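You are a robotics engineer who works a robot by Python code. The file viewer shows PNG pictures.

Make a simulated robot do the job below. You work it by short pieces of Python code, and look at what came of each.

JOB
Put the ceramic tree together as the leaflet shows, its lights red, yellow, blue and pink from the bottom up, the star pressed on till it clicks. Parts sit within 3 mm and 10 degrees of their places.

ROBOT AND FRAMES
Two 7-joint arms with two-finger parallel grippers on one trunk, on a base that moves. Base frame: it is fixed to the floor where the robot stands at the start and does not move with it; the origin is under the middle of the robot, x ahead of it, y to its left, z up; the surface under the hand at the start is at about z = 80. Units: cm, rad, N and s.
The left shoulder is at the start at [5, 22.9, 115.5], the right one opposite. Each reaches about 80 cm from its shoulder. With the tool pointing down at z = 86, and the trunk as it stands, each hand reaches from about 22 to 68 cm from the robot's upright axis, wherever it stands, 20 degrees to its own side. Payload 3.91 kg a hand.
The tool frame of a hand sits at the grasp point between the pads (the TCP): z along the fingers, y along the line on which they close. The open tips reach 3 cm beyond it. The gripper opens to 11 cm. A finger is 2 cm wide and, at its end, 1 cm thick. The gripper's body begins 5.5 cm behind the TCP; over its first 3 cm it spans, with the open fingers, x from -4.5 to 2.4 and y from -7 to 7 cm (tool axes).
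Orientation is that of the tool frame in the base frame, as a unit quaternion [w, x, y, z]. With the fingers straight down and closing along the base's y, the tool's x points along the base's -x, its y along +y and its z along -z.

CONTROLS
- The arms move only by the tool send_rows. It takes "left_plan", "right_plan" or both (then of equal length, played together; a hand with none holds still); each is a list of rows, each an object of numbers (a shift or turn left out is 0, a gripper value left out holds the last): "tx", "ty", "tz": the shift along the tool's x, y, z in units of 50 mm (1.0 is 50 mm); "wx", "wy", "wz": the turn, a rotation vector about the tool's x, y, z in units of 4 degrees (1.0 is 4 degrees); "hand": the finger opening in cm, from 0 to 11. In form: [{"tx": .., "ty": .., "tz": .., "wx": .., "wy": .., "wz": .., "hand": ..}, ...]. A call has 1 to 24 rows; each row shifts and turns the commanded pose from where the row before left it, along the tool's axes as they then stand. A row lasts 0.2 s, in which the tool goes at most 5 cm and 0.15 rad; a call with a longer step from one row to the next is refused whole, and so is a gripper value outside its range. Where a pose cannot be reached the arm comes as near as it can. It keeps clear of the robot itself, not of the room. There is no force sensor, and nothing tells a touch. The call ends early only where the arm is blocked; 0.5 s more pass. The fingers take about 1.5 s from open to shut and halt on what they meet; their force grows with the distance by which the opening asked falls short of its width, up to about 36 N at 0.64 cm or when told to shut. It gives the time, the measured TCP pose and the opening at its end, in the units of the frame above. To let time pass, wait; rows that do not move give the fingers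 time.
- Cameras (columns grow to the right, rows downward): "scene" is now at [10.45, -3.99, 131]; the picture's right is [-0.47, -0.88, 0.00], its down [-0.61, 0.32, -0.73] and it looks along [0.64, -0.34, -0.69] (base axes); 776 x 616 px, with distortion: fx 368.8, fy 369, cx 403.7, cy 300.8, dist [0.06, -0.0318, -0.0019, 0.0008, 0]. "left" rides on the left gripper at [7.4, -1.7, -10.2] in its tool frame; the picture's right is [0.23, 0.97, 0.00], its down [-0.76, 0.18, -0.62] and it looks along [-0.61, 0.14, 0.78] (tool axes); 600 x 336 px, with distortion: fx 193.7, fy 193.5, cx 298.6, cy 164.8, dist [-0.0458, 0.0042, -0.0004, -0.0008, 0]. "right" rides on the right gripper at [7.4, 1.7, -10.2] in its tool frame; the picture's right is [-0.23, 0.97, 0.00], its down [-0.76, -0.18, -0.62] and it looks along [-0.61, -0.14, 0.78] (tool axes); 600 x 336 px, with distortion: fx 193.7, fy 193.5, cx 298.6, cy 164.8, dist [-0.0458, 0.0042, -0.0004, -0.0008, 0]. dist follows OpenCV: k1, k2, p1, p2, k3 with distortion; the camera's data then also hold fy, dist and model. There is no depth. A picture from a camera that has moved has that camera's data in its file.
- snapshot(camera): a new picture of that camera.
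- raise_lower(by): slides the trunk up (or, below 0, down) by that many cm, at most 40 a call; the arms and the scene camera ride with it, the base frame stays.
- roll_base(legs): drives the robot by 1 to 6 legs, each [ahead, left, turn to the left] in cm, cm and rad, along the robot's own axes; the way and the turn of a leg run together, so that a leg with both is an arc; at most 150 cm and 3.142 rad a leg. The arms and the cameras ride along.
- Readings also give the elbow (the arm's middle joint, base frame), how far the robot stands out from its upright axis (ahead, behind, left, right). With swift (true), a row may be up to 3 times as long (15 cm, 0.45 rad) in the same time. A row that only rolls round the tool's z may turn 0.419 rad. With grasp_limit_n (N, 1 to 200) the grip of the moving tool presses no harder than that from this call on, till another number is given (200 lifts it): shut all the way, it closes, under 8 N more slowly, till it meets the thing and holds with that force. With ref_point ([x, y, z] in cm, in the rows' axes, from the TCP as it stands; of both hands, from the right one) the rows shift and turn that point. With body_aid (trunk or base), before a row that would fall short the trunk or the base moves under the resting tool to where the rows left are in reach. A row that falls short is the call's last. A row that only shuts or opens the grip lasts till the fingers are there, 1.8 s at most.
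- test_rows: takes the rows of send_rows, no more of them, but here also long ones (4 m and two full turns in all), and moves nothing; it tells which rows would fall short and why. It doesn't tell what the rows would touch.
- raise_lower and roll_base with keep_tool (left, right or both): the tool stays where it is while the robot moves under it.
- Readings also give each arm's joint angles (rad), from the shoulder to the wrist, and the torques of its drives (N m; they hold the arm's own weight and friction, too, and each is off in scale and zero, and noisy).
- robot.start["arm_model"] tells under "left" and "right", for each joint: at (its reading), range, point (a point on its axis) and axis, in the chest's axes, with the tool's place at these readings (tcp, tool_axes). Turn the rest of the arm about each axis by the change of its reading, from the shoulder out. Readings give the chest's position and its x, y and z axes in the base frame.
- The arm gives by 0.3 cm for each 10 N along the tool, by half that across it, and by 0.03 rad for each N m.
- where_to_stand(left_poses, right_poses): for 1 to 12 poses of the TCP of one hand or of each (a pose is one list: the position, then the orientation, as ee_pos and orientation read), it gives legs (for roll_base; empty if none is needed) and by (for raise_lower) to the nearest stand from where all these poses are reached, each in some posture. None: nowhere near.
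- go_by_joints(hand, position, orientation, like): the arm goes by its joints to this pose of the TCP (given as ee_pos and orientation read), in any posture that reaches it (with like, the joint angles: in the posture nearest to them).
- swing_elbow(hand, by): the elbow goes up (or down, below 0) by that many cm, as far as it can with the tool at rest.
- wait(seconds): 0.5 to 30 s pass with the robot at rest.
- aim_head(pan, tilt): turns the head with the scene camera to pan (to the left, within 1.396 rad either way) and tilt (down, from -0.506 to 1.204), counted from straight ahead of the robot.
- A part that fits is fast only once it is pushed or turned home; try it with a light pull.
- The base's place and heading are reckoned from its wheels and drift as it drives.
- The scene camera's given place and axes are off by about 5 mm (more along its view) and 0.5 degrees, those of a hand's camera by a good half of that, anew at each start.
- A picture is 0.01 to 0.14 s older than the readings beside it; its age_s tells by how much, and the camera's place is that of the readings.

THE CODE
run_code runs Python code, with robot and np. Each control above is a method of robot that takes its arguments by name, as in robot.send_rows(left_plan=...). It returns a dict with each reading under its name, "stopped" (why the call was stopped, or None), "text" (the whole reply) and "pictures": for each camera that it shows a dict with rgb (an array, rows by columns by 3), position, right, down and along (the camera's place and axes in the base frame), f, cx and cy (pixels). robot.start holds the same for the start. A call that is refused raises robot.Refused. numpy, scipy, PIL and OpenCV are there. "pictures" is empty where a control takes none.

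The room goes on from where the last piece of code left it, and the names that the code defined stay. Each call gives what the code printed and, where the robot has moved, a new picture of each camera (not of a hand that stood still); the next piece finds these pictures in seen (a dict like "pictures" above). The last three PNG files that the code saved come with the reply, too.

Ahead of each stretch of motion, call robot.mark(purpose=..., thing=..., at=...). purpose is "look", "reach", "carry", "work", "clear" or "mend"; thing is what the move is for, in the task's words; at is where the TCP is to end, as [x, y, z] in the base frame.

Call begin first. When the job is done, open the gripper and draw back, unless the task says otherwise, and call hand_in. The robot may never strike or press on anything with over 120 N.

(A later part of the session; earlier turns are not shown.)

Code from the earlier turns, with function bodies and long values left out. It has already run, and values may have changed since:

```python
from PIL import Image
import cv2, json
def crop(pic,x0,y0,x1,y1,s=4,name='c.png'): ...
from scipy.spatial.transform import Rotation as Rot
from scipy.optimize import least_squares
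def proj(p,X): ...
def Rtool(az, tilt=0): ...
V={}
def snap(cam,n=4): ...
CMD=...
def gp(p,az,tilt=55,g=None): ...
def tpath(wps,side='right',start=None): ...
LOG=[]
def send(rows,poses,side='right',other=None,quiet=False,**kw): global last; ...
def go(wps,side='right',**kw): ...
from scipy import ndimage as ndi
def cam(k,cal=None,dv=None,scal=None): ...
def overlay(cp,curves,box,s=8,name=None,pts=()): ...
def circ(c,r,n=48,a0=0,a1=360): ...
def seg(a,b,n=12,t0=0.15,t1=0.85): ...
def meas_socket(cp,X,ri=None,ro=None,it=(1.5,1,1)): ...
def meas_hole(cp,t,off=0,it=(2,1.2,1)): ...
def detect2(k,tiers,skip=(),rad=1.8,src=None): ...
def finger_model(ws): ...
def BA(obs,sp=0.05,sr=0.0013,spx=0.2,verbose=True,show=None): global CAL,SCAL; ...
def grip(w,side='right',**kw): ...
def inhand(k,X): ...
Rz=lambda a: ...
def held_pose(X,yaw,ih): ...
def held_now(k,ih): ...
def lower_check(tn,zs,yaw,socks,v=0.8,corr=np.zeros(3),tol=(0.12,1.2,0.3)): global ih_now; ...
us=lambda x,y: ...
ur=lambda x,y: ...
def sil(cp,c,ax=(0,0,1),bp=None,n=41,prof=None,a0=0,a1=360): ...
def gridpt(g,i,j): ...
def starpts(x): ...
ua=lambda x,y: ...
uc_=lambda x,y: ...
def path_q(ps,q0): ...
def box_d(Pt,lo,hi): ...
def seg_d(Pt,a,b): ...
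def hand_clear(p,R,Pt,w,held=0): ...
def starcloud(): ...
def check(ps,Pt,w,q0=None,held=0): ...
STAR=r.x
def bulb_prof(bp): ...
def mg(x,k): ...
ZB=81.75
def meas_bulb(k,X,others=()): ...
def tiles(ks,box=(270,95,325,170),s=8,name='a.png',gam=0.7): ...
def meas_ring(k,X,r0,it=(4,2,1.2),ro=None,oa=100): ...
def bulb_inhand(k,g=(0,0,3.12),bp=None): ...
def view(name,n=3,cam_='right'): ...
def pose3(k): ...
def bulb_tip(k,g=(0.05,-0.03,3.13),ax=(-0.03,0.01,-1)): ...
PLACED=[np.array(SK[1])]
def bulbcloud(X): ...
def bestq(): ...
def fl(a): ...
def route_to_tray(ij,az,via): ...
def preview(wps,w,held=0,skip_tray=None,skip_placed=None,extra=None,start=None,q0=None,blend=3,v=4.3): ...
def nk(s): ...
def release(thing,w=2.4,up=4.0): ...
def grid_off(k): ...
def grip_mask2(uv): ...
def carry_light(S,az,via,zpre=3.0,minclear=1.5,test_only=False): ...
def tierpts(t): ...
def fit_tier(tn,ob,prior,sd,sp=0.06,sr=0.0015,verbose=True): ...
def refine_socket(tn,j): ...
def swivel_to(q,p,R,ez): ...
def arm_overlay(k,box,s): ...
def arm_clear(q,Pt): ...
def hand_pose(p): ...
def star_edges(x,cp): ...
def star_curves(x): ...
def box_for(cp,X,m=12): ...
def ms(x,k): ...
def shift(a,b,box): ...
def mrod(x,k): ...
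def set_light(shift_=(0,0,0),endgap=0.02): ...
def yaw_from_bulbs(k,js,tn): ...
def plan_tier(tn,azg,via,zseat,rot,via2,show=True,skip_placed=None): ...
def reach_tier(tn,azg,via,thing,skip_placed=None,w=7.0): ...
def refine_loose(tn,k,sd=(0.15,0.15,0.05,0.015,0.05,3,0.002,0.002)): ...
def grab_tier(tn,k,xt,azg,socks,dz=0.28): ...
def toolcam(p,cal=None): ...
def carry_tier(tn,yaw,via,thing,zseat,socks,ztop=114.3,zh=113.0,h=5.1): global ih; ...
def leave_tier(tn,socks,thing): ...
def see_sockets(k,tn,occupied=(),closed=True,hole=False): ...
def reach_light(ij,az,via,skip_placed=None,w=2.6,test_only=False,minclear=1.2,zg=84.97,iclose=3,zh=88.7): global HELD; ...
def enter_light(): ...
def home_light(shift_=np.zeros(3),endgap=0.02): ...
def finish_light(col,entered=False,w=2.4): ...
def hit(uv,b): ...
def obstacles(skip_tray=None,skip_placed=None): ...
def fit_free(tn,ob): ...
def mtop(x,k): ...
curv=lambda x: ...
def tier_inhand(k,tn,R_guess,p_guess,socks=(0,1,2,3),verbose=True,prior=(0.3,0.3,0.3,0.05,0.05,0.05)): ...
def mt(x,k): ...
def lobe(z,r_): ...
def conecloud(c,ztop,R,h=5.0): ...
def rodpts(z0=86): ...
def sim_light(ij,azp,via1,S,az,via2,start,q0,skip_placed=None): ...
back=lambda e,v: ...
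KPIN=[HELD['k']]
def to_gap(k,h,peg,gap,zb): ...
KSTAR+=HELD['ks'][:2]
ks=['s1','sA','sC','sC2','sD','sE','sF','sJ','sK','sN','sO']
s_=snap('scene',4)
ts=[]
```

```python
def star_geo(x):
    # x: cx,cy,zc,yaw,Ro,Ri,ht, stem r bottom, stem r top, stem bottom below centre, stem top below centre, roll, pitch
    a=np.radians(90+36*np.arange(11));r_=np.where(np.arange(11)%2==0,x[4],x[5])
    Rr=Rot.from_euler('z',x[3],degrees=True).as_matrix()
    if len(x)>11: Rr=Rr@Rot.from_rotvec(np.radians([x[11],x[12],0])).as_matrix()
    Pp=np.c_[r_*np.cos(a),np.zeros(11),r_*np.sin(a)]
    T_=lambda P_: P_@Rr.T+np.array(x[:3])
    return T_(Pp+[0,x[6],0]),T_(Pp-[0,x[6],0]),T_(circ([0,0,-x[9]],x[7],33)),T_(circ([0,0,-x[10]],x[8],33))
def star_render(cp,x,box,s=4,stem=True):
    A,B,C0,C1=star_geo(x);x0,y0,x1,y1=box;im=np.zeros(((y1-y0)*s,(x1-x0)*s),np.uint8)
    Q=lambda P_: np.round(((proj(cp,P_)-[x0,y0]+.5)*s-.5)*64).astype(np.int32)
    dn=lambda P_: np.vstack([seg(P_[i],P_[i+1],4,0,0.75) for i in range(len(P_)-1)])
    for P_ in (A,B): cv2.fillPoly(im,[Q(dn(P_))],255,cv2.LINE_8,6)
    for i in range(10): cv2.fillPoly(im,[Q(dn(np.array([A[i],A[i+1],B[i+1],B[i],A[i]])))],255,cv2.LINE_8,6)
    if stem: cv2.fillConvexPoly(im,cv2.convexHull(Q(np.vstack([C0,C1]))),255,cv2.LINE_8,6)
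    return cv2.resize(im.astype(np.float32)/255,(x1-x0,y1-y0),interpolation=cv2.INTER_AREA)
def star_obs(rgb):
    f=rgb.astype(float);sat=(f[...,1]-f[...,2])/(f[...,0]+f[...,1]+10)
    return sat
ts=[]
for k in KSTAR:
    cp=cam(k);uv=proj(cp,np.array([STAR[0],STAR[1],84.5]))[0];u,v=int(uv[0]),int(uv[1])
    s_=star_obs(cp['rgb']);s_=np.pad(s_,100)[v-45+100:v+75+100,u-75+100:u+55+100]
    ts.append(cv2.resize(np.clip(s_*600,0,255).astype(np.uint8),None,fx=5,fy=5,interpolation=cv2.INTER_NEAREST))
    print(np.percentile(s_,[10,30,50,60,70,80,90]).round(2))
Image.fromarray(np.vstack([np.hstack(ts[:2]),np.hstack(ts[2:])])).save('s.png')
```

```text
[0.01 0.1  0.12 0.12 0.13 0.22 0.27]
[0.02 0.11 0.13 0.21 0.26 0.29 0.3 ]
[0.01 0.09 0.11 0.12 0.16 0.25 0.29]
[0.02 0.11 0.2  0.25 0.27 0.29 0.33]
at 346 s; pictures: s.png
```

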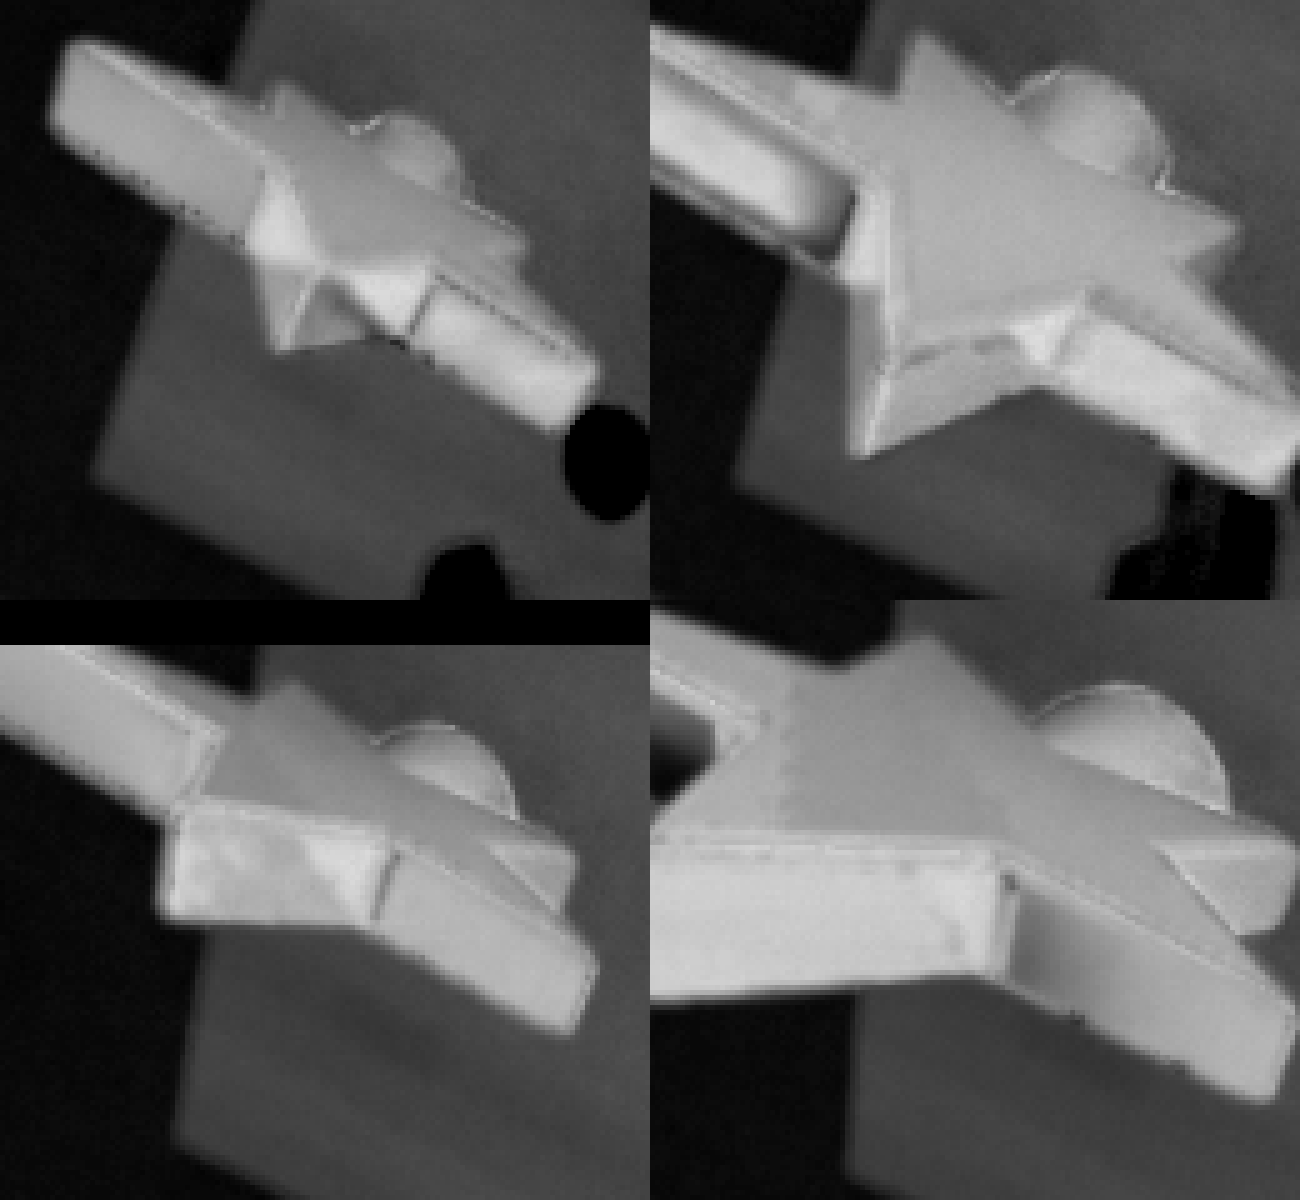

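```python
def star_edges(x):
    A,B,C0,C1=star_geo(x);E=[]
    for P_ in (A,B):
        for i in range(10): E.append(seg(P_[i],P_[i+1],14,0.1,0.9))
    for i in range(0,10,2): E.append(seg(A[i],B[i],5,0.25,0.75))
    E.append(C0[:-1]);
    for i in range(32): E.append(seg(C0[i],C1[i],8,0.05,0.6))
    return E
def sil_obs(cp,x,rng,bad=None):
    E=star_edges(x);uvs=[proj(cp,e) for e in E];al=np.vstack(uvs);lo=np.maximum(al.min(0).astype(int)-8,0);hi=np.minimum(al.max(0).astype(int)+8,[600,336] if cp['f']<200 else [776,616])
    box=(lo[0],lo[1],hi[0],hi[1]);M=star_render(cp,x,box);sat=star_obs(cp['rgb']);out=[]
    smp=lambda I,q,o=(0,0): ndi.map_coordinates(I,[q[...,1]-o[1],q[...,0]-o[0]],order=1,mode='nearest')
    for j,uv in enumerate(uvs):
        t=np.gradient(uv,axis=0);t/=np.linalg.norm(t,axis=1,keepdims=True)+1e-9;nr=np.c_[t[:,1],-t[:,0]]
        for i in range(len(uv)):
            if not(lo[0]+3<uv[i,0]<hi[0]-4 and lo[1]+3<uv[i,1]<hi[1]-4): continue
            a,m_,b=smp(M,uv[i]+np.outer([-1.5,0,1.5],nr[i]),lo)
            if abs(a-b)<0.9 or abs(m_-0.6)>0.2: continue
            n_=nr[i]*(1 if a>b else -1)
            if bad is not None and bad(uv[i]): continue
            ds=np.arange(-rng-1.5,rng+1.51,0.1);q=uv[i]+np.outer(ds,n_)
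            pr=np.stack([smp(cp['rgb'][...,c].astype(float),q) for c in range(3)],1);s_=smp(sat,q)
            g=np.linalg.norm(ndi.gaussian_filter1d(pr,5,axis=0,order=1),axis=1)*10/1.73
            gs=-ndi.gaussian_filter1d(s_,8,order=1);jj=np.argmax((g*np.clip(gs,0,None))[15:-15])+15
            w0=slice(max(jj-7,0),jj+8);jj=w0.start+np.argmax(g[w0])
            if g[jj]>5 and s_[:max(jj-10,1)].max()>0.18 and s_[min(jj+14,len(s_)-1):].min()<0.17: out.append((j,i,q[jj],n_))
    return out
def fit_star(cps,x0,free,iters=(6,4,2.5,1.5,1.2),bad=None,prior=None):
    x=np.array(x0,float);free=list(free)
    for rng in iters:
        O={k:sil_obs(cp,x,rng,bad) for k,cp in cps.items()}
        def f(y):
            z=x.copy();z[free]=y;E=star_edges(z);r_=[]
            for k,o in O.items():
                if not o: continue
                uv=proj(cps[k],np.array([E[j][i] for j,i,_,_ in o]));r_.append(((uv-np.array([a[2] for a in o]))*np.array([a[3] for a in o])).sum(1))
            if prior is not None: r_.append((y-np.array(x0)[free])*0.3/np.array(prior))
            return np.concatenate(r_)
        r=least_squares(f,x[free],loss='cauchy',f_scale=0.2*rng);x[free]=r.x
    return x,float(np.median(np.abs(r.fun))),len(r.fun)
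def star_over(cp,x,s=5,pad=12):
    A,B,C0,C1=star_geo(x);al=proj(cp,np.vstack([A,B,C0]));c=(al.min(0)+al.max(0))/2;u,v=int(c[0]),int(c[1])
    dn=lambda P_: np.vstack([seg(P_[i],P_[i+1],5,0,1) for i in range(len(P_)-1)])
    return overlay(dict(cp,rgb=(255*(cp['rgb']/255.)**0.7).astype(np.uint8)),[(dn(A),(255,0,0)),(dn(B),(0,255,255)),(C0,(0,255,0)),(C1,(0,0,255))],(u-80,v-65,u+80,v+65),s)
def camt(k):
    cp=cam(k);o,n,sd=grid_off(k);return dict(cp,position=cp['position']-np.r_[o,0])
CPS={k:camt(k) for k in KSTAR}
for k in KSTAR: print(k,grid_off(k))
SX0=np.r_[STAR,0.95,0.6,3.78,1.5,0,0]
SX,e,n=fit_star(CPS,SX0,[0,1,2,3,4,5,6,7,8,9,11,12],prior=[1,1,1,10,1,1,1,.5,.3,.3,3,3]);print(SX,e,n)
ts=[star_over(CPS[k],SX) for k in KSTAR]
Image.fromarray(np.vstack([np.hstack(ts[:2]),np.hstack(ts[2:])])).save('s.png')
```

```text
hov75 (array([ 0.026, -0.035]), 14, array([0.022, 0.019]))
low76 (array([ 0.069, -0.131]), 9, array([0.015, 0.024]))
hov115 (array([ 0.07 , -0.033]), 21, array([0.023, 0.023]))
low116 (array([ 0.043, -0.035]), 16, array([0.012, 0.02 ]))
[63.336 16.204 85.348 71.522  3.481  1.489  0.534  0.98   0.712  3.563  1.5    0.088  0.088] 0.23393747088195016 531
at 346 s; pictures: s.png
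```

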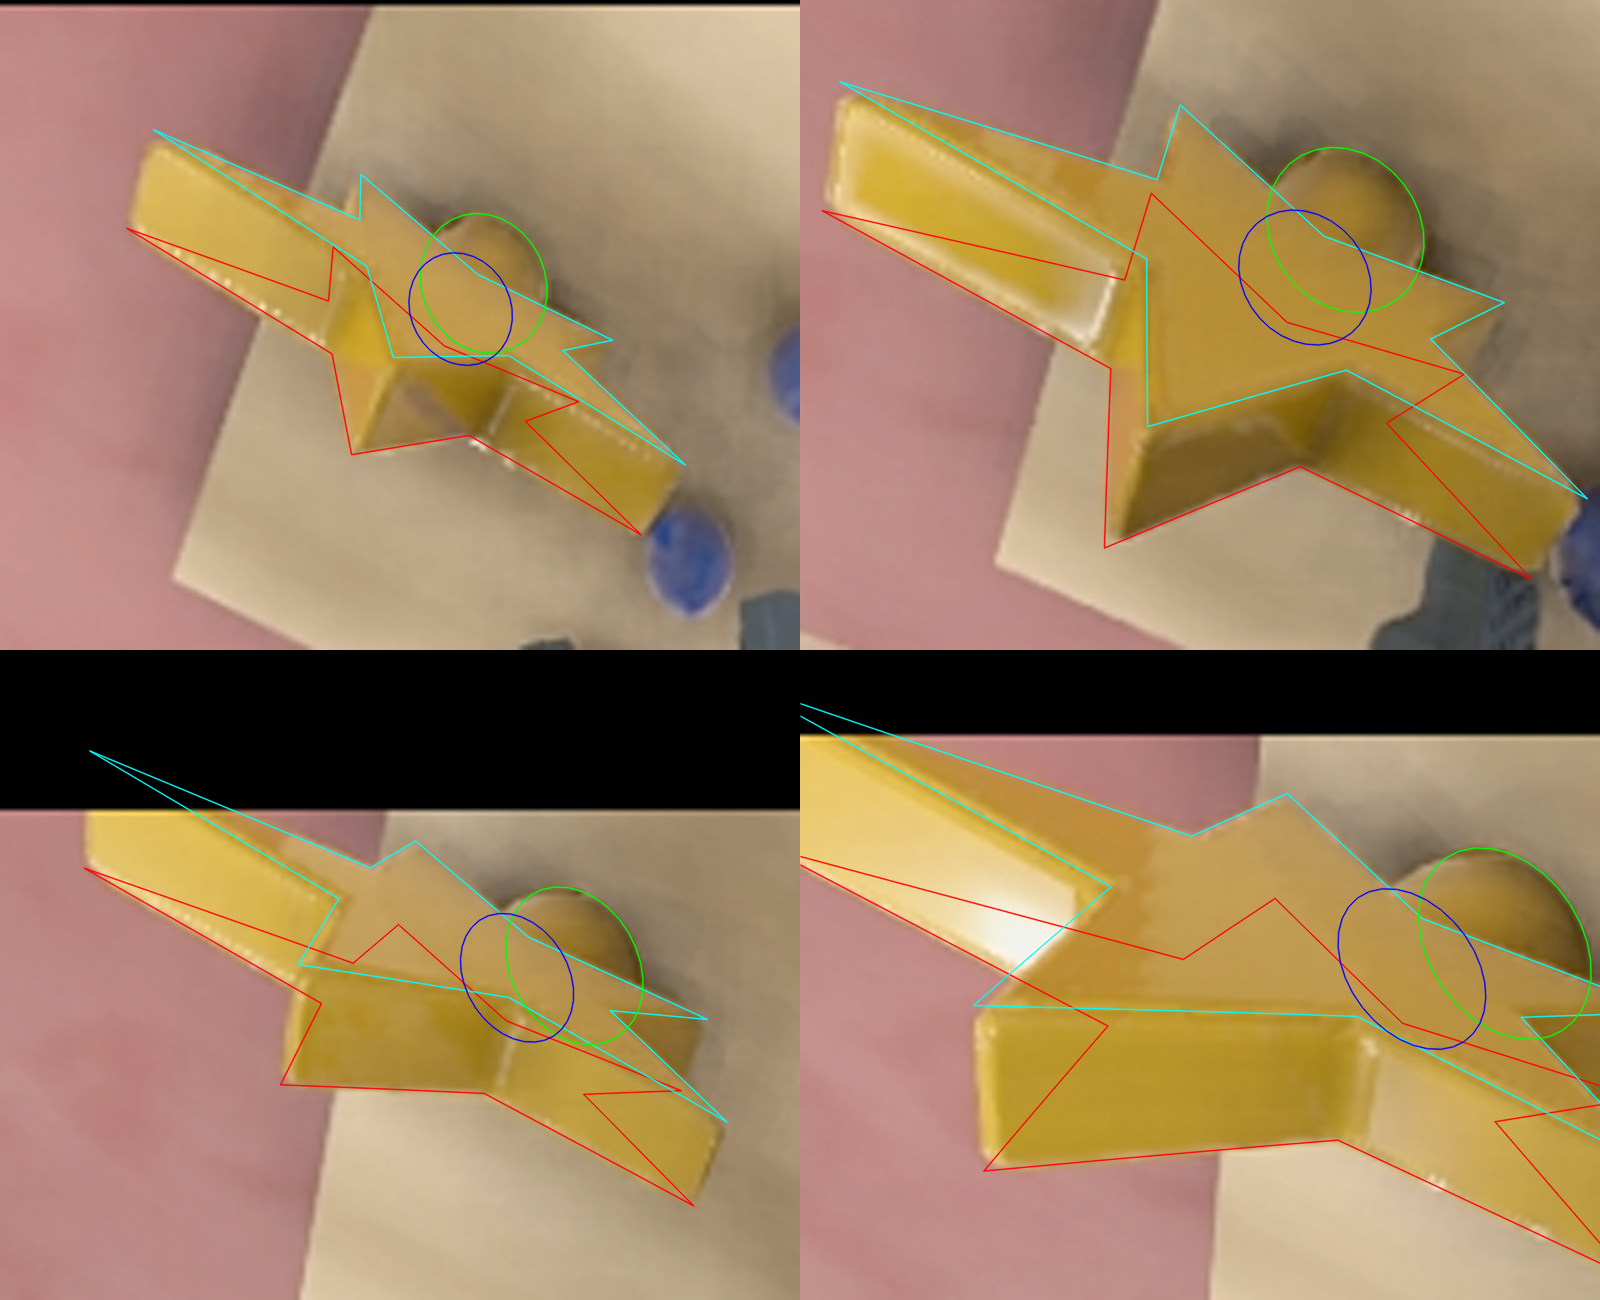

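```python
STAR=SX[:7].copy()
print(PLACED)
GS=1.9
e=tuple(CMD['right'])
for az,tl in ((71.5,15),(71.5,10),(71.5,5)):
    pg=gp(SX[:3],az,tl,GS);ph=(pg[0]-5.5*pg[1][:,2],pg[1])
    STAR_IN_TRAY=True
    W1=[(e[0]+[0,0,5.0],e[1]),((45,-52,110),Rtool(32)),((59,-8,101),Rtool(62,tl*0.8)),ph]
    print(az,tl);rows,ps,m,q=preview(W1,3.6,extra=[pg],skip_placed=None);print(m)
    print(tpath(W1+[pg]))
```

```text
[array([ 40.36 , -52.687,  87.337]), array([ 34.26 , -72.64 ,  87.333]), array([ 47.287, -65.714,  87.391]), array([ 27.334, -59.613,  87.279]), array([ 41.249, -69.964,  92.397]), array([ 29.957, -66.573,  92.456]), array([ 44.626, -58.649,  92.416]), array([ 33.334, -55.281,  92.499]), array([ 35.529, -68.711,  97.676]), array([ 43.398, -64.415,  97.693]), array([ 39.103, -56.545,  97.688]), array([ 31.215, -60.813,  97.705]), array([ 39.385, -66.533, 102.927]), array([ 33.342, -64.714, 102.944]), array([ 35.142, -58.745, 102.866]), array([ 41.169, -60.522, 102.929])]
71.5 15
21 rows; {'fing': 1.0, 'fing2': 1.3, 'body': 4.0, 'cam': 8.1, 'wrist': 6.3, 'arm': 8.7} q_end [ 1.09 -0.14 -1.42  1.05 -2.07  1.25 -0.08] margin 0.26
{'fing': (1.0, 0), 'fing2': (1.3, 74), 'body': (4.0, 74), 'cam': (8.1, 74), 'wrist': (6.3, 74), 'arm': (8.7, 35)}
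every row is in reach
71.5 10
22 rows; {'fing': 1.0, 'fing2': 1.3, 'body': 4.0, 'cam': 8.2, 'wrist': 6.2, 'arm': 8.8} q_end [ 1.11 -0.21 -1.43  0.95 -2.05  1.32 -0.11] margin 0.20
{'fing': (1.0, 0), 'fing2': (1.3, 74), 'body': (4.0, 74), 'cam': (8.2, 74), 'wrist': (6.2, 74), 'arm': (8.8, 34)}
every row is in reach
71.5 5
22 rows; {'fing': 1.0, 'fing2': 1.3, 'body': 3.9, 'cam': 8.4, 'wrist': 6.2, 'arm': 8.8} q_end [ 1.14 -0.29 -1.44  0.82 -2.03  1.39 -0.14] margin 0.12
{'fing': (1.0, 0), 'fing2': (1.3, 75), 'body': (3.9, 75), 'cam': (8.4, 75), 'wrist': (6.2, 75), 'arm': (8.8, 34)}
every row is in reach
at 346 s; pictures: scene
```

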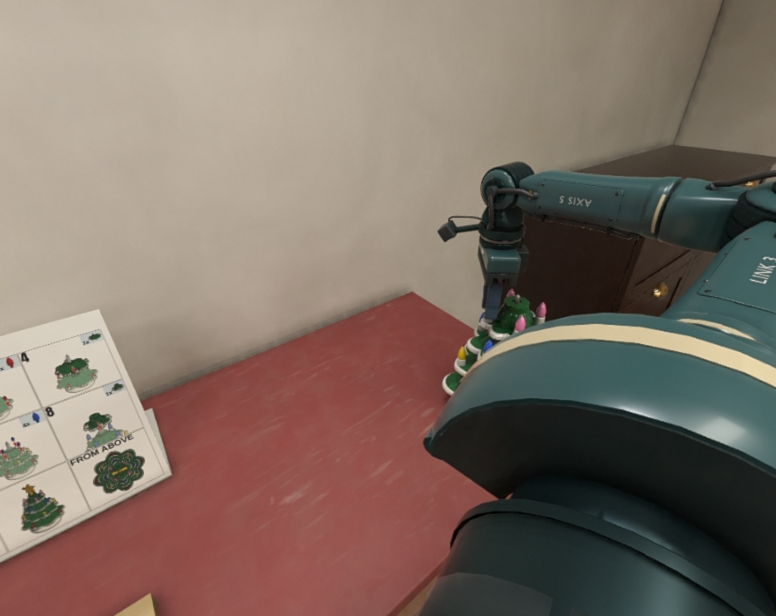

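```python
TL=15
pg=gp(SX[:3],71.5,TL,GS);ph=(pg[0]-5.5*pg[1][:,2],pg[1])
W1=[(e[0]+[0,0,5.0],e[1]),((45,-52,110),Rtool(32)),((59,-8,101),Rtool(62,TL*0.8)),ph]
rows,ps,m,q=preview(W1,3.6,extra=[pg])
STAR_IN_TRAY=False
pl=gp((37.26,-62.61,109.3),73.6,TL,GS);plh=(pl[0]+[0,0,3.5],pl[1])
W2=[(pg[0]+[0,0,7],pg[1]),((56,-20,108),Rtool(73,TL)),((42,-54,116),Rtool(73.6,TL)),plh]
r2=preview(W2,1.0,held=5.5,extra=[pl],start=pg,q0=q)
STAR_IN_TRAY=True
assert min(v[0] for v in m.values())>0.8
robot.mark(purpose="reach",thing="star",at=fl(pg[0]))
for i,r_ in enumerate(rows): r_['hand']=2.4 if i<3 else 3.6
send(rows,ps)
view('shov',3);cp=cam('shov');print(grid_off('shov'))
Image.fromarray(star_over(cp,SX,6)).save('s.png')
```

```text
21 rows; {'fing': 1.0, 'fing2': 1.3, 'body': 4.0, 'cam': 8.1, 'wrist': 6.3, 'arm': 8.7} q_end [ 1.09 -0.14 -1.42  1.05 -2.07  1.25 -0.08] margin 0.26
24 rows; {'fing': 1.2, 'fing2': 4.0, 'body': 8.1, 'cam': 13.7, 'wrist': 11.7, 'held': -0.6, 'arm': 9.2} q_end [ 1.19  2.   -1.17  1.43 -1.17  1.71 -1.79] margin 0.21
t 350.8 p [62.37 14.25 92.56] dp [-0.36 -0.14  0.06] dr [-0.003  0.003  0.002] w 3.51 q [ 1.17 -0.05 -1.39  1.25 -2.01  1.36  0.01] el [ 50. -18. 110.] ch [16.14, 0.89, 121.92]
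(array([ 0.148, -0.005]), 6, array([0.016, 0.013]))
at 351 s; pictures: scene, right, s.png
```

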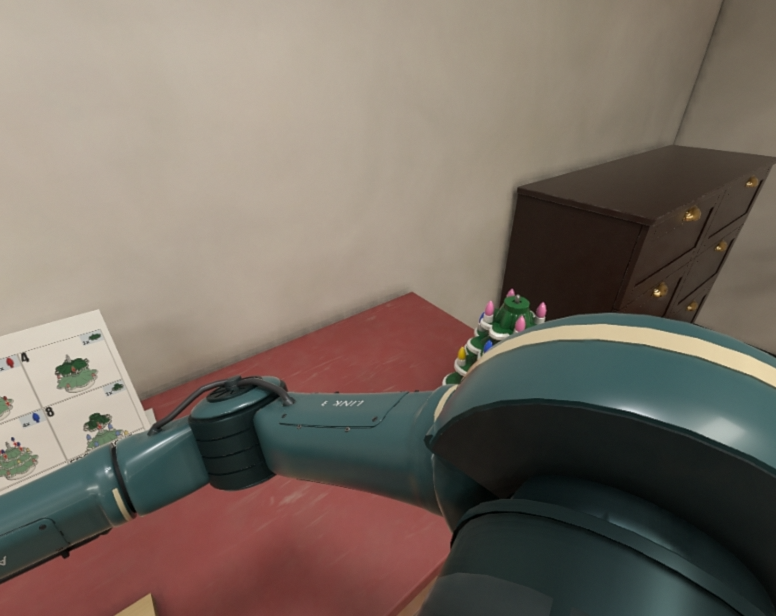

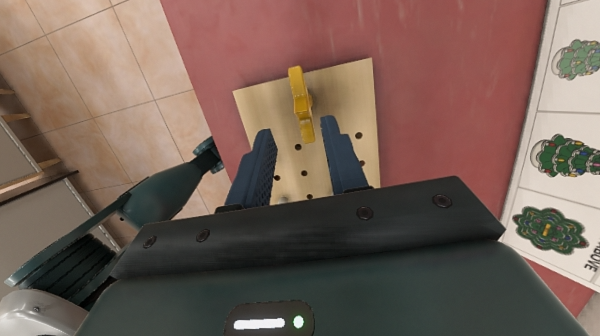

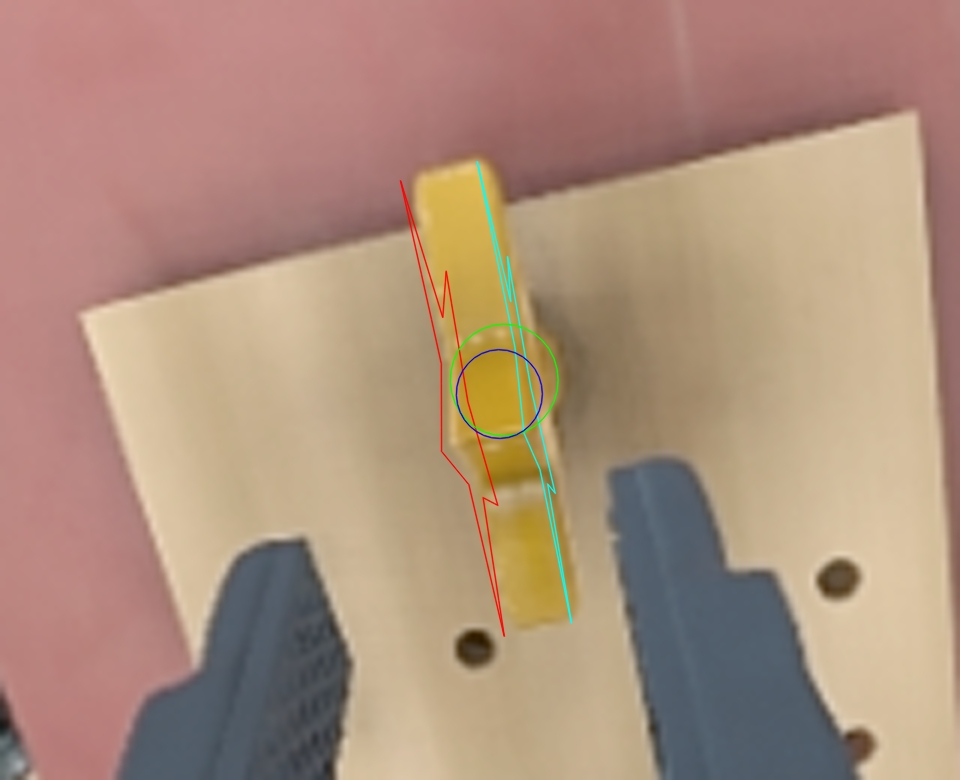

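```python
CPS['shov']=camt('shov')
SX2,e_,n=fit_star(CPS,SX,[0,1,2,3,4,5,6,7,8,9,11,12],iters=(3,2,1.5,1.2),prior=[1,1,1,10,1,1,1,.5,.3,.3,3,3]);print(SX2,e_,n)
Sh,e_,n=fit_star({'a':cam('shov')},SX2,[0,1,3],iters=(4,2.5,1.5,1.2));print(Sh,e_,n)
print('in hand',inhand('shov',Sh[:3]),'want',[0,0,GS+5.5]);pose3('shov')
R_=V['shov']['hp'][1];print('hand az',np.degrees(np.arctan2(-R_[0,1]*-1,-R_[1,1])))
Image.fromarray(star_over(cam('shov'),Sh,6)).save('s.png')
```

```text
[63.336 16.204 85.354 71.508  3.477  1.486  0.538  0.985  0.722  3.577  1.5    0.306  0.057] 0.29009345396428354 696
[63.468 16.187 85.354 71.606  3.477  1.486  0.538  0.985  0.722  3.577  1.5    0.306  0.057] 0.5106250294910751 170
in hand [0.244 0.536 7.494] want [0, 0, 7.4]
shov read [-0.36 -0.14  0.06] cam [-0.52  0.05 -0.01] fk [-0.44 -0.13  0.19]
hand az 71.62970881223332
at 351 s; pictures: s.png
```

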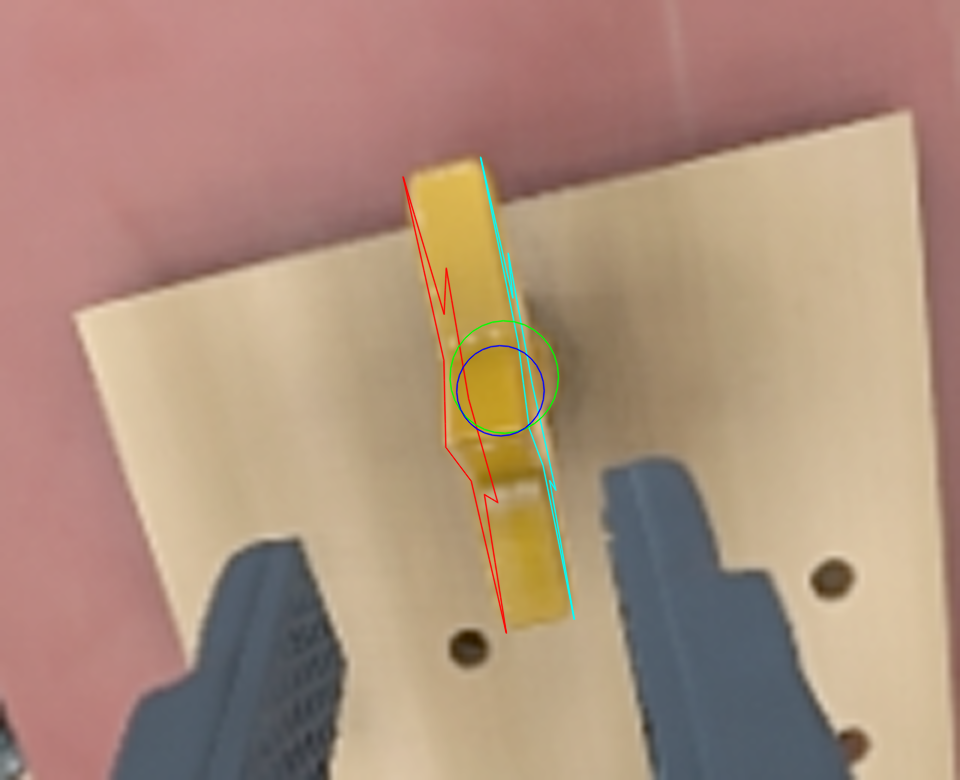

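```python
print({k:(v if np.size(v)<8 else '...') for k,v in HELD.items()})
l=LOG[-1];sr=l['p']+l['R']@inhand('shov',Sh[:3]);print('star in reading frame',sr)
pg=gp(sr-np.array([-0.17,0.0,0.1]),71.6,TL,GS);print(pg[0])
go([pg],v=2.2,hand=3.0)
view('slow',3)
Sl,e_,n=fit_star({'a':cam('slow')},Sh,[0,1,3],iters=(4,2.5,1.5,1.2));print(Sl,e_,n)
print('in hand',inhand('slow',Sl[:3]),'want',[0,0,GS]);pose3('slow')
Image.fromarray(star_over(cam('slow'),Sl,6)).save('s.png')
```

```text
{'ij': (1, 1), 'zb': np.float64(3.3230334737277474), 'd': array([0.071, 0.005]), 'ks': ['hov115', 'low116', 'grip117', 'sock118', 'in119', 'home120'], 'h': array([ 41.169, -60.522, 102.929]), 'ok': np.True_, 'k': 'sock118', 'd2': array([0.051, 0.013]), 'S': array([ 41.169, -60.522, 102.929])}
star in reading frame [63.546 16.126 85.376]
[63.561 15.659 87.112]
t 352.0 p [63.34 15.77 87.23] dp [-0.22  0.11  0.12] dr [-0.001 -0.002  0.007] w 3.07 q [ 1.11 -0.14 -1.44  1.05 -2.04  1.24 -0.09] el [ 49. -16. 109.] ch [16.14, 0.91, 121.92]
[63.398 16.154 85.354 71.154  3.477  1.486  0.538  0.985  0.722  3.577  1.5    0.306  0.057] 0.30447728833052456 115
in hand [-0.099 -0.033  1.9  ] want [0, 0, 1.9]
slow read [-0.22  0.11  0.12] cam [-0.3   0.18  0.1 ] fk [-0.24  0.03  0.21]
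at 352 s; pictures: scene, right, s.png
```

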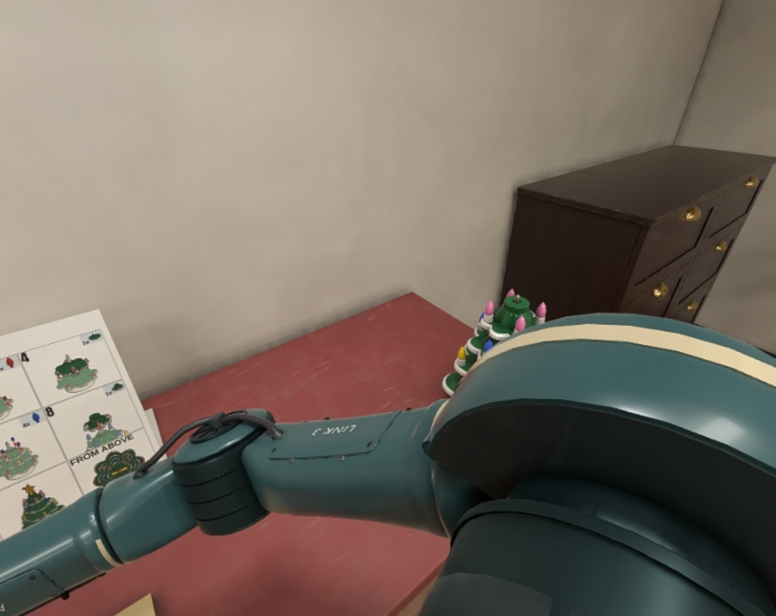

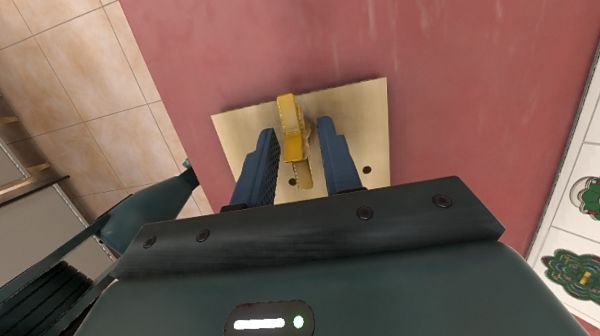

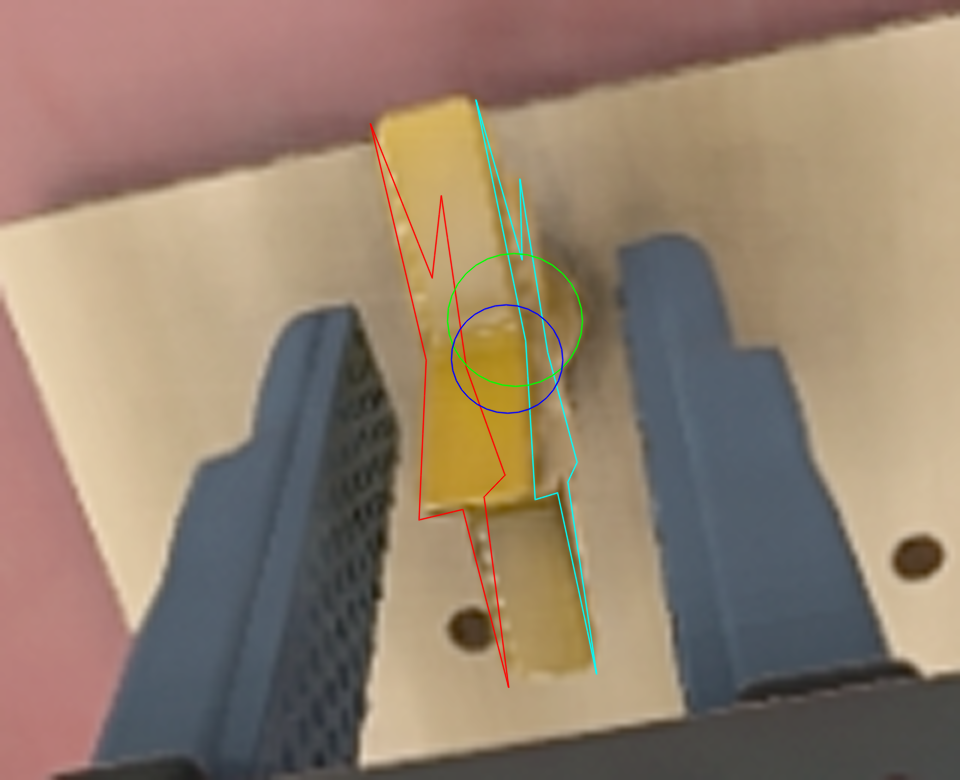

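```python
grip(0,grasp_limit_n=200)
view('sgrip',3)
Sg,e_,n=fit_star({'a':cam('sgrip')},Sl,[0,1,3],iters=(3,2,1.2));print(Sg,e_,n)
print('in hand',inhand('sgrip',Sg[:3]));pose3('sgrip')
print(LOG[-1]['tq']-LOG[-2]['tq'])
Image.fromarray(star_over(cam('sgrip'),Sg,6)).save('s.png')
tiles(['slow','sgrip'],(255,80,345,205),8,'t.png')
```

```text
t 352.7 p [63.3  15.71 87.17] dp [-0.26  0.05  0.06] dr [-0.001 -0.002  0.007] w 1.17 q [ 1.11 -0.13 -1.44  1.05 -2.04  1.24 -0.09] el [ 48. -16. 109.] ch [16.14, 0.9, 121.92]
[63.435 16.142 85.354 71.806  3.477  1.486  0.538  0.985  0.722  3.577  1.5    0.306  0.057] 0.17855524123776206 68
in hand [-0.007 -0.02   1.894]
sgrip read [-0.26  0.05  0.06] cam [-0.29  0.03  0.07] fk [-0.23 -0.03  0.21]
[ 0.05 -0.18  0.26 -0.15  0.1   0.   -0.05]
at 353 s; pictures: scene, right, s.png, t.png
```

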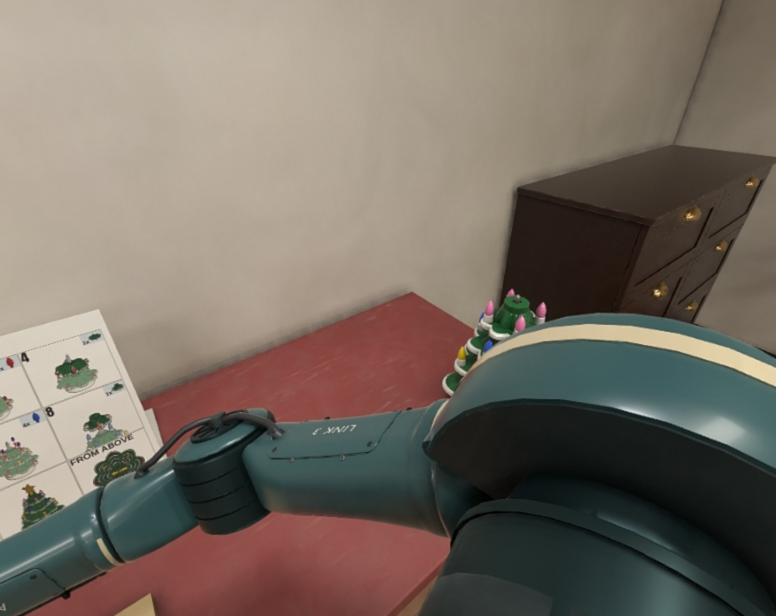

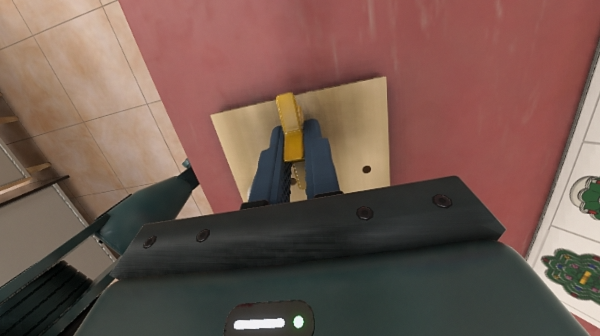

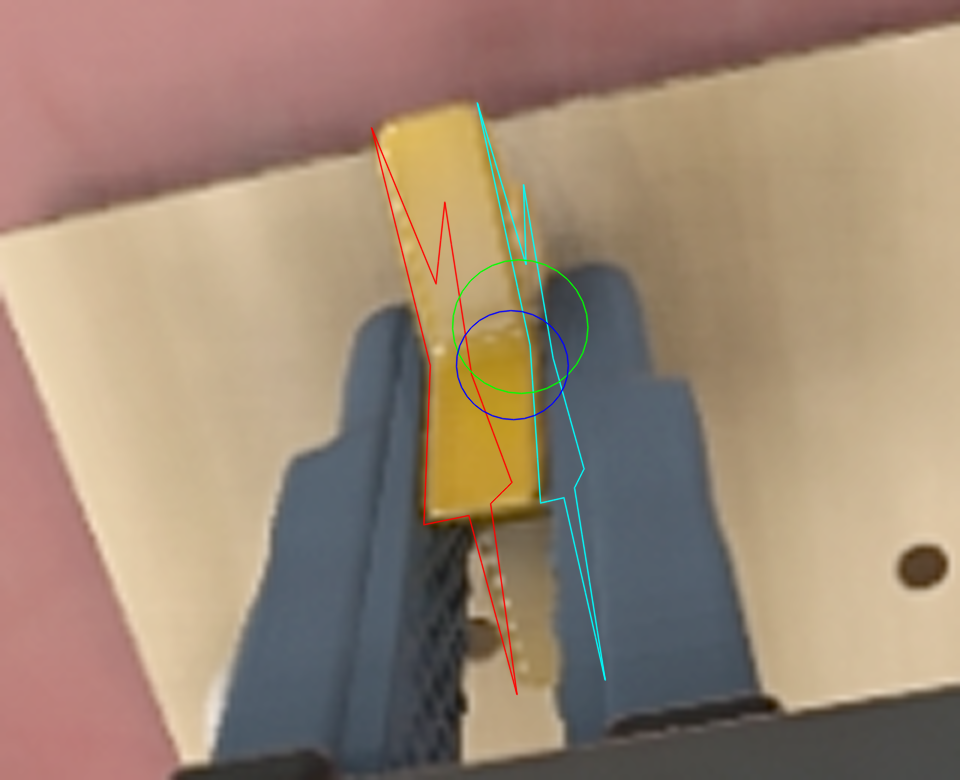

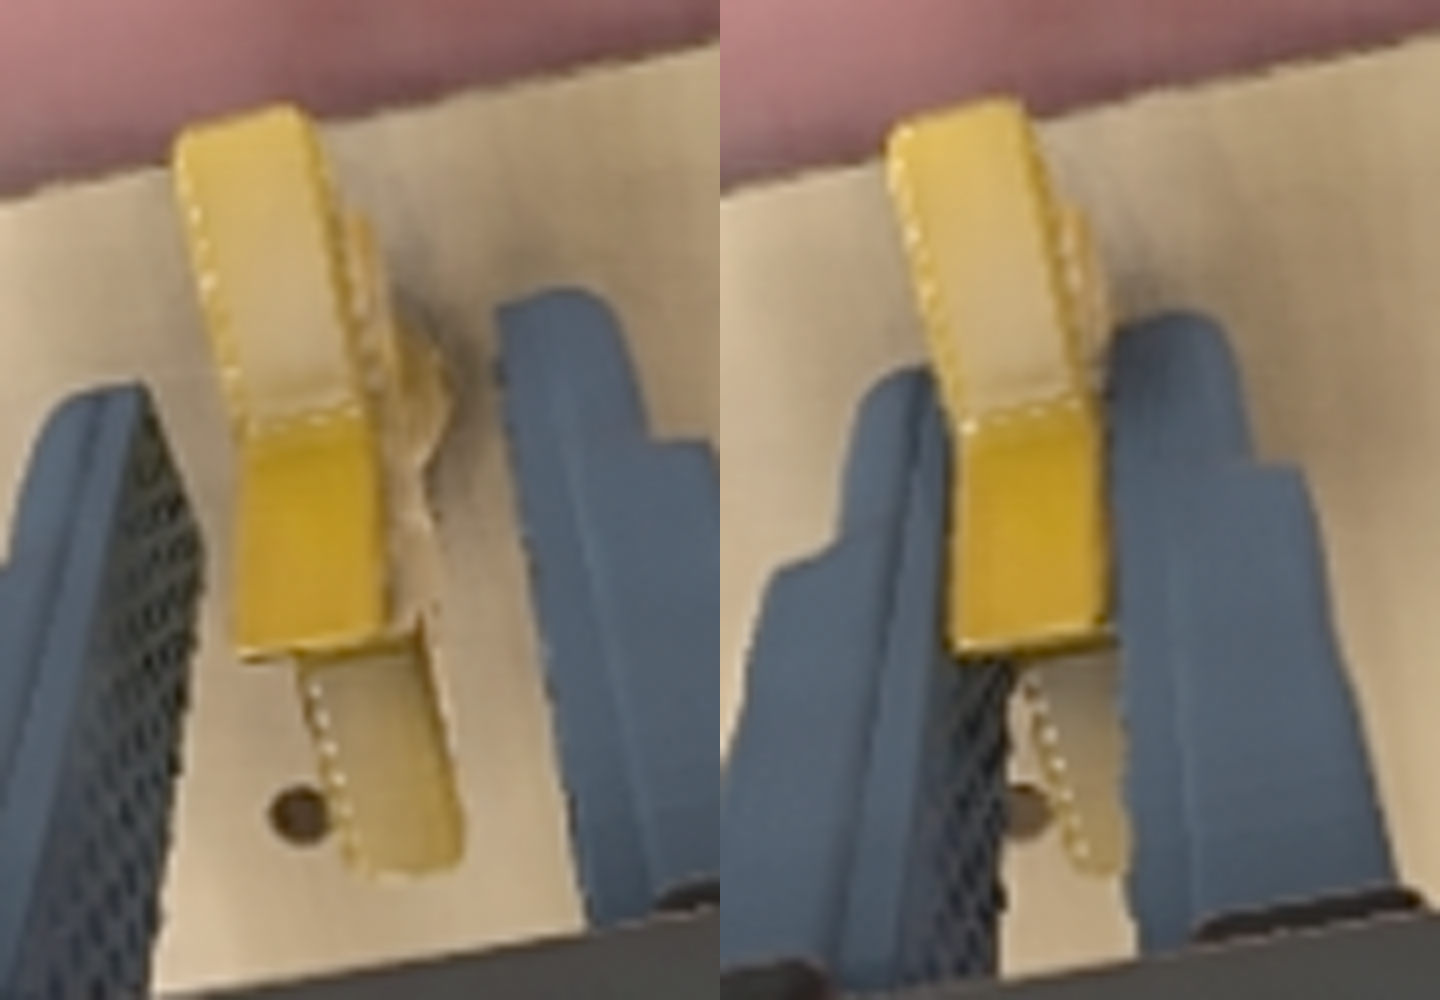

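```python
l=LOG[-1]
SB=inhand('sgrip',[Sg[0],Sg[1],ZB]);SC=inhand('sgrip',Sg[:3]);print('stem foot in hand',SB,'centre',SC)
pl=gp((37.26,-62.61,109.3),73.6,TL,GS)
robot.mark(purpose="carry",thing="star",at=fl(pl[0]))
p,R=CMD['right']
go([(p+[-0.06,0.03,5.5],R)],v=1.6)
view('slift',3)
tiles(['sgrip','slift'],(240,50,370,205),6,'t.png')
print('star shift',shift('sgrip','slift',(281,100,303,163)),grid_off('slift'))
```

```text
stem foot in hand [-0.934 -0.026  5.376] centre [-0.007 -0.02   1.894]
t 354.1 p [63.25 15.57 92.68] dp [-0.25 -0.12  0.07] dr [-0.001 -0.002  0.007] w 1.16 q [ 1.19 -0.11 -1.4   1.16 -2.    1.35 -0.04] el [ 50. -17. 111.] ch [16.15, 0.9, 121.92]
numpy/_core/fromnumeric.py:3860: RuntimeWarning: Mean of empty slice.
  return _methods._mean(a, axis=axis, dtype=dtype,
numpy/_core/_methods.py:144: RuntimeWarning: invalid value encountered in scalar divide
  ret = ret.dtype.type(ret / rcount)
numpy/_core/_methods.py:222: RuntimeWarning: Degrees of freedom <= 0 for slice
  ret = _var(a, axis=axis, dtype=dtype, out=out, ddof=ddof,
numpy/_core/_methods.py:180: RuntimeWarning: invalid value encountered in divide
  arrmean = um.true_divide(arrmean, div, out=arrmean,
numpy/_core/_methods.py:214: RuntimeWarning: invalid value encountered in scalar divide
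  ret = ret.dtype.type(ret / rcount)
star shift [-0.14 -0.02] (np.float64(nan), 0, np.float64(nan))
at 354 s; pictures: scene, right, t.png
```

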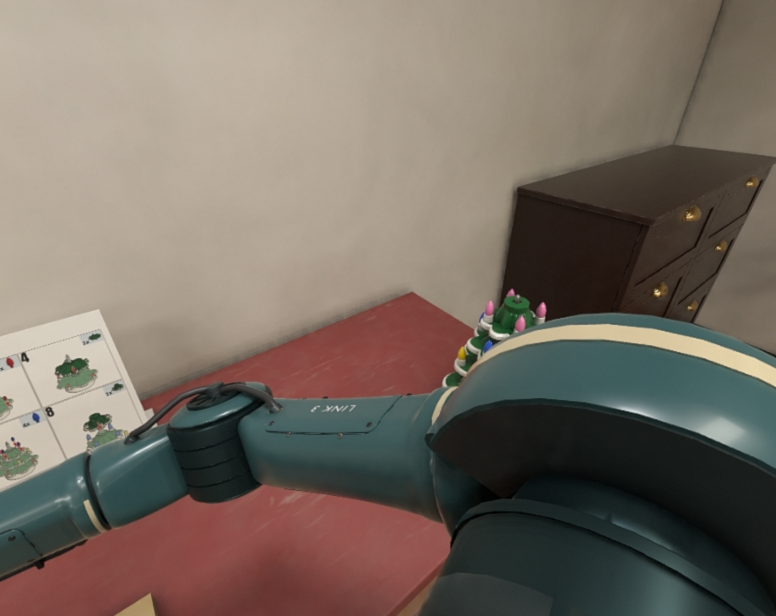

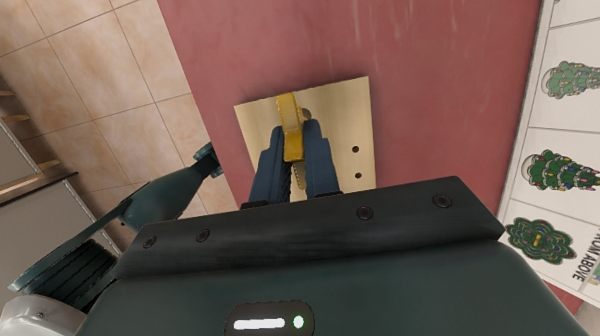

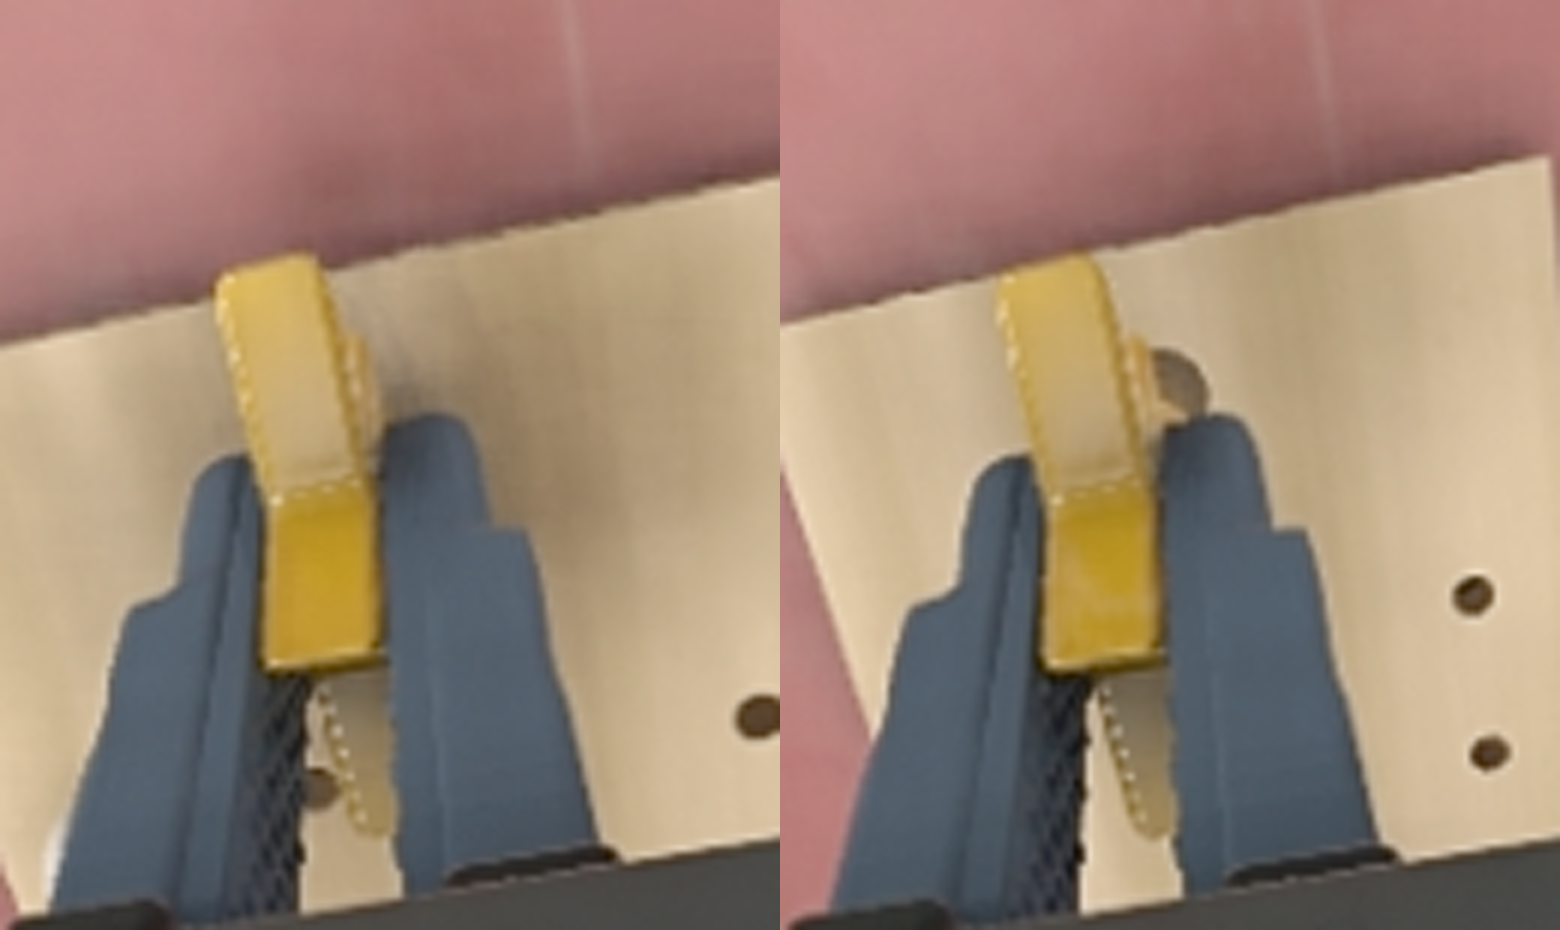

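```python
STAR_IN_TRAY=False
R_=Rtool(73.6,TL)
def star_pose(c,R=R_): return (np.array(c,float)-R@SC,R)
plh=star_pose((37.26-0.22,-62.61+0.15,114.0))
p,R=CMD['right']
W2=[(p+[-0.5,-1.5,3.5],R),((55,-20,110),Rtool(72.5,TL)),((40.5,-57,118),R_),plh]
rows,ps,m,q=preview(W2,1.2,held=7.2,blend=4);print(m,tpath(W2+[star_pose((37.26,-62.61,109))]))
print([np.round(p_[0],1).tolist() for p_ in ps[-6:]])
assert min(v[0] for v in m.values())>0.8
send(rows,ps)
view('spin',3);view('sspin',4,'scene');pose3('spin')
print('star shift',shift('sgrip','spin',(281,100,303,163)))
crop(V['sspin'],470,225,570,345,9,'s.png');crop(V['spin'],230,40,380,200,6,'t.png')
```

```text
23 rows; {'fing': 5.8, 'fing2': 8.6, 'body': 13.5, 'cam': 18.4, 'wrist': 16.4, 'held': 1.5, 'arm': 9.9} q_end [ 1.23  1.97 -1.02  1.39 -1.22  1.88 -1.74] margin 0.12
{'fing': (5.8, 74), 'fing2': (8.6, 74), 'body': (13.5, 0), 'cam': (18.4, 74), 'wrist': (16.4, 74), 'held': (1.5, 74), 'arm': (9.9, 37)} every row is in reach
[[44.0, -48.1, 116.1], [42.5, -51.8, 116.9], [41.0, -55.6, 117.5], [39.1, -59.2, 117.1], [37.6, -61.8, 116.3], [36.9, -62.9, 115.8]]
t 359.2 p [ 37.44 -63.16 116.13] dp [ 0.52 -0.23  0.3 ] dr [-0.002  0.001  0.007] w 1.16 q [ 1.02  2.01 -0.94  1.37 -1.11  1.8  -1.8 ] el [ 12. -51. 129.] ch [16.22, 0.93, 122.09]
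spin read [ 0.52 -0.23  0.3 ] cam [ 0.45 -0.26  0.19] fk [ 0.33 -0.29  0.27]
star shift [-0.11  0.43]
at 359 s; pictures: scene, right, s.png, t.png
```

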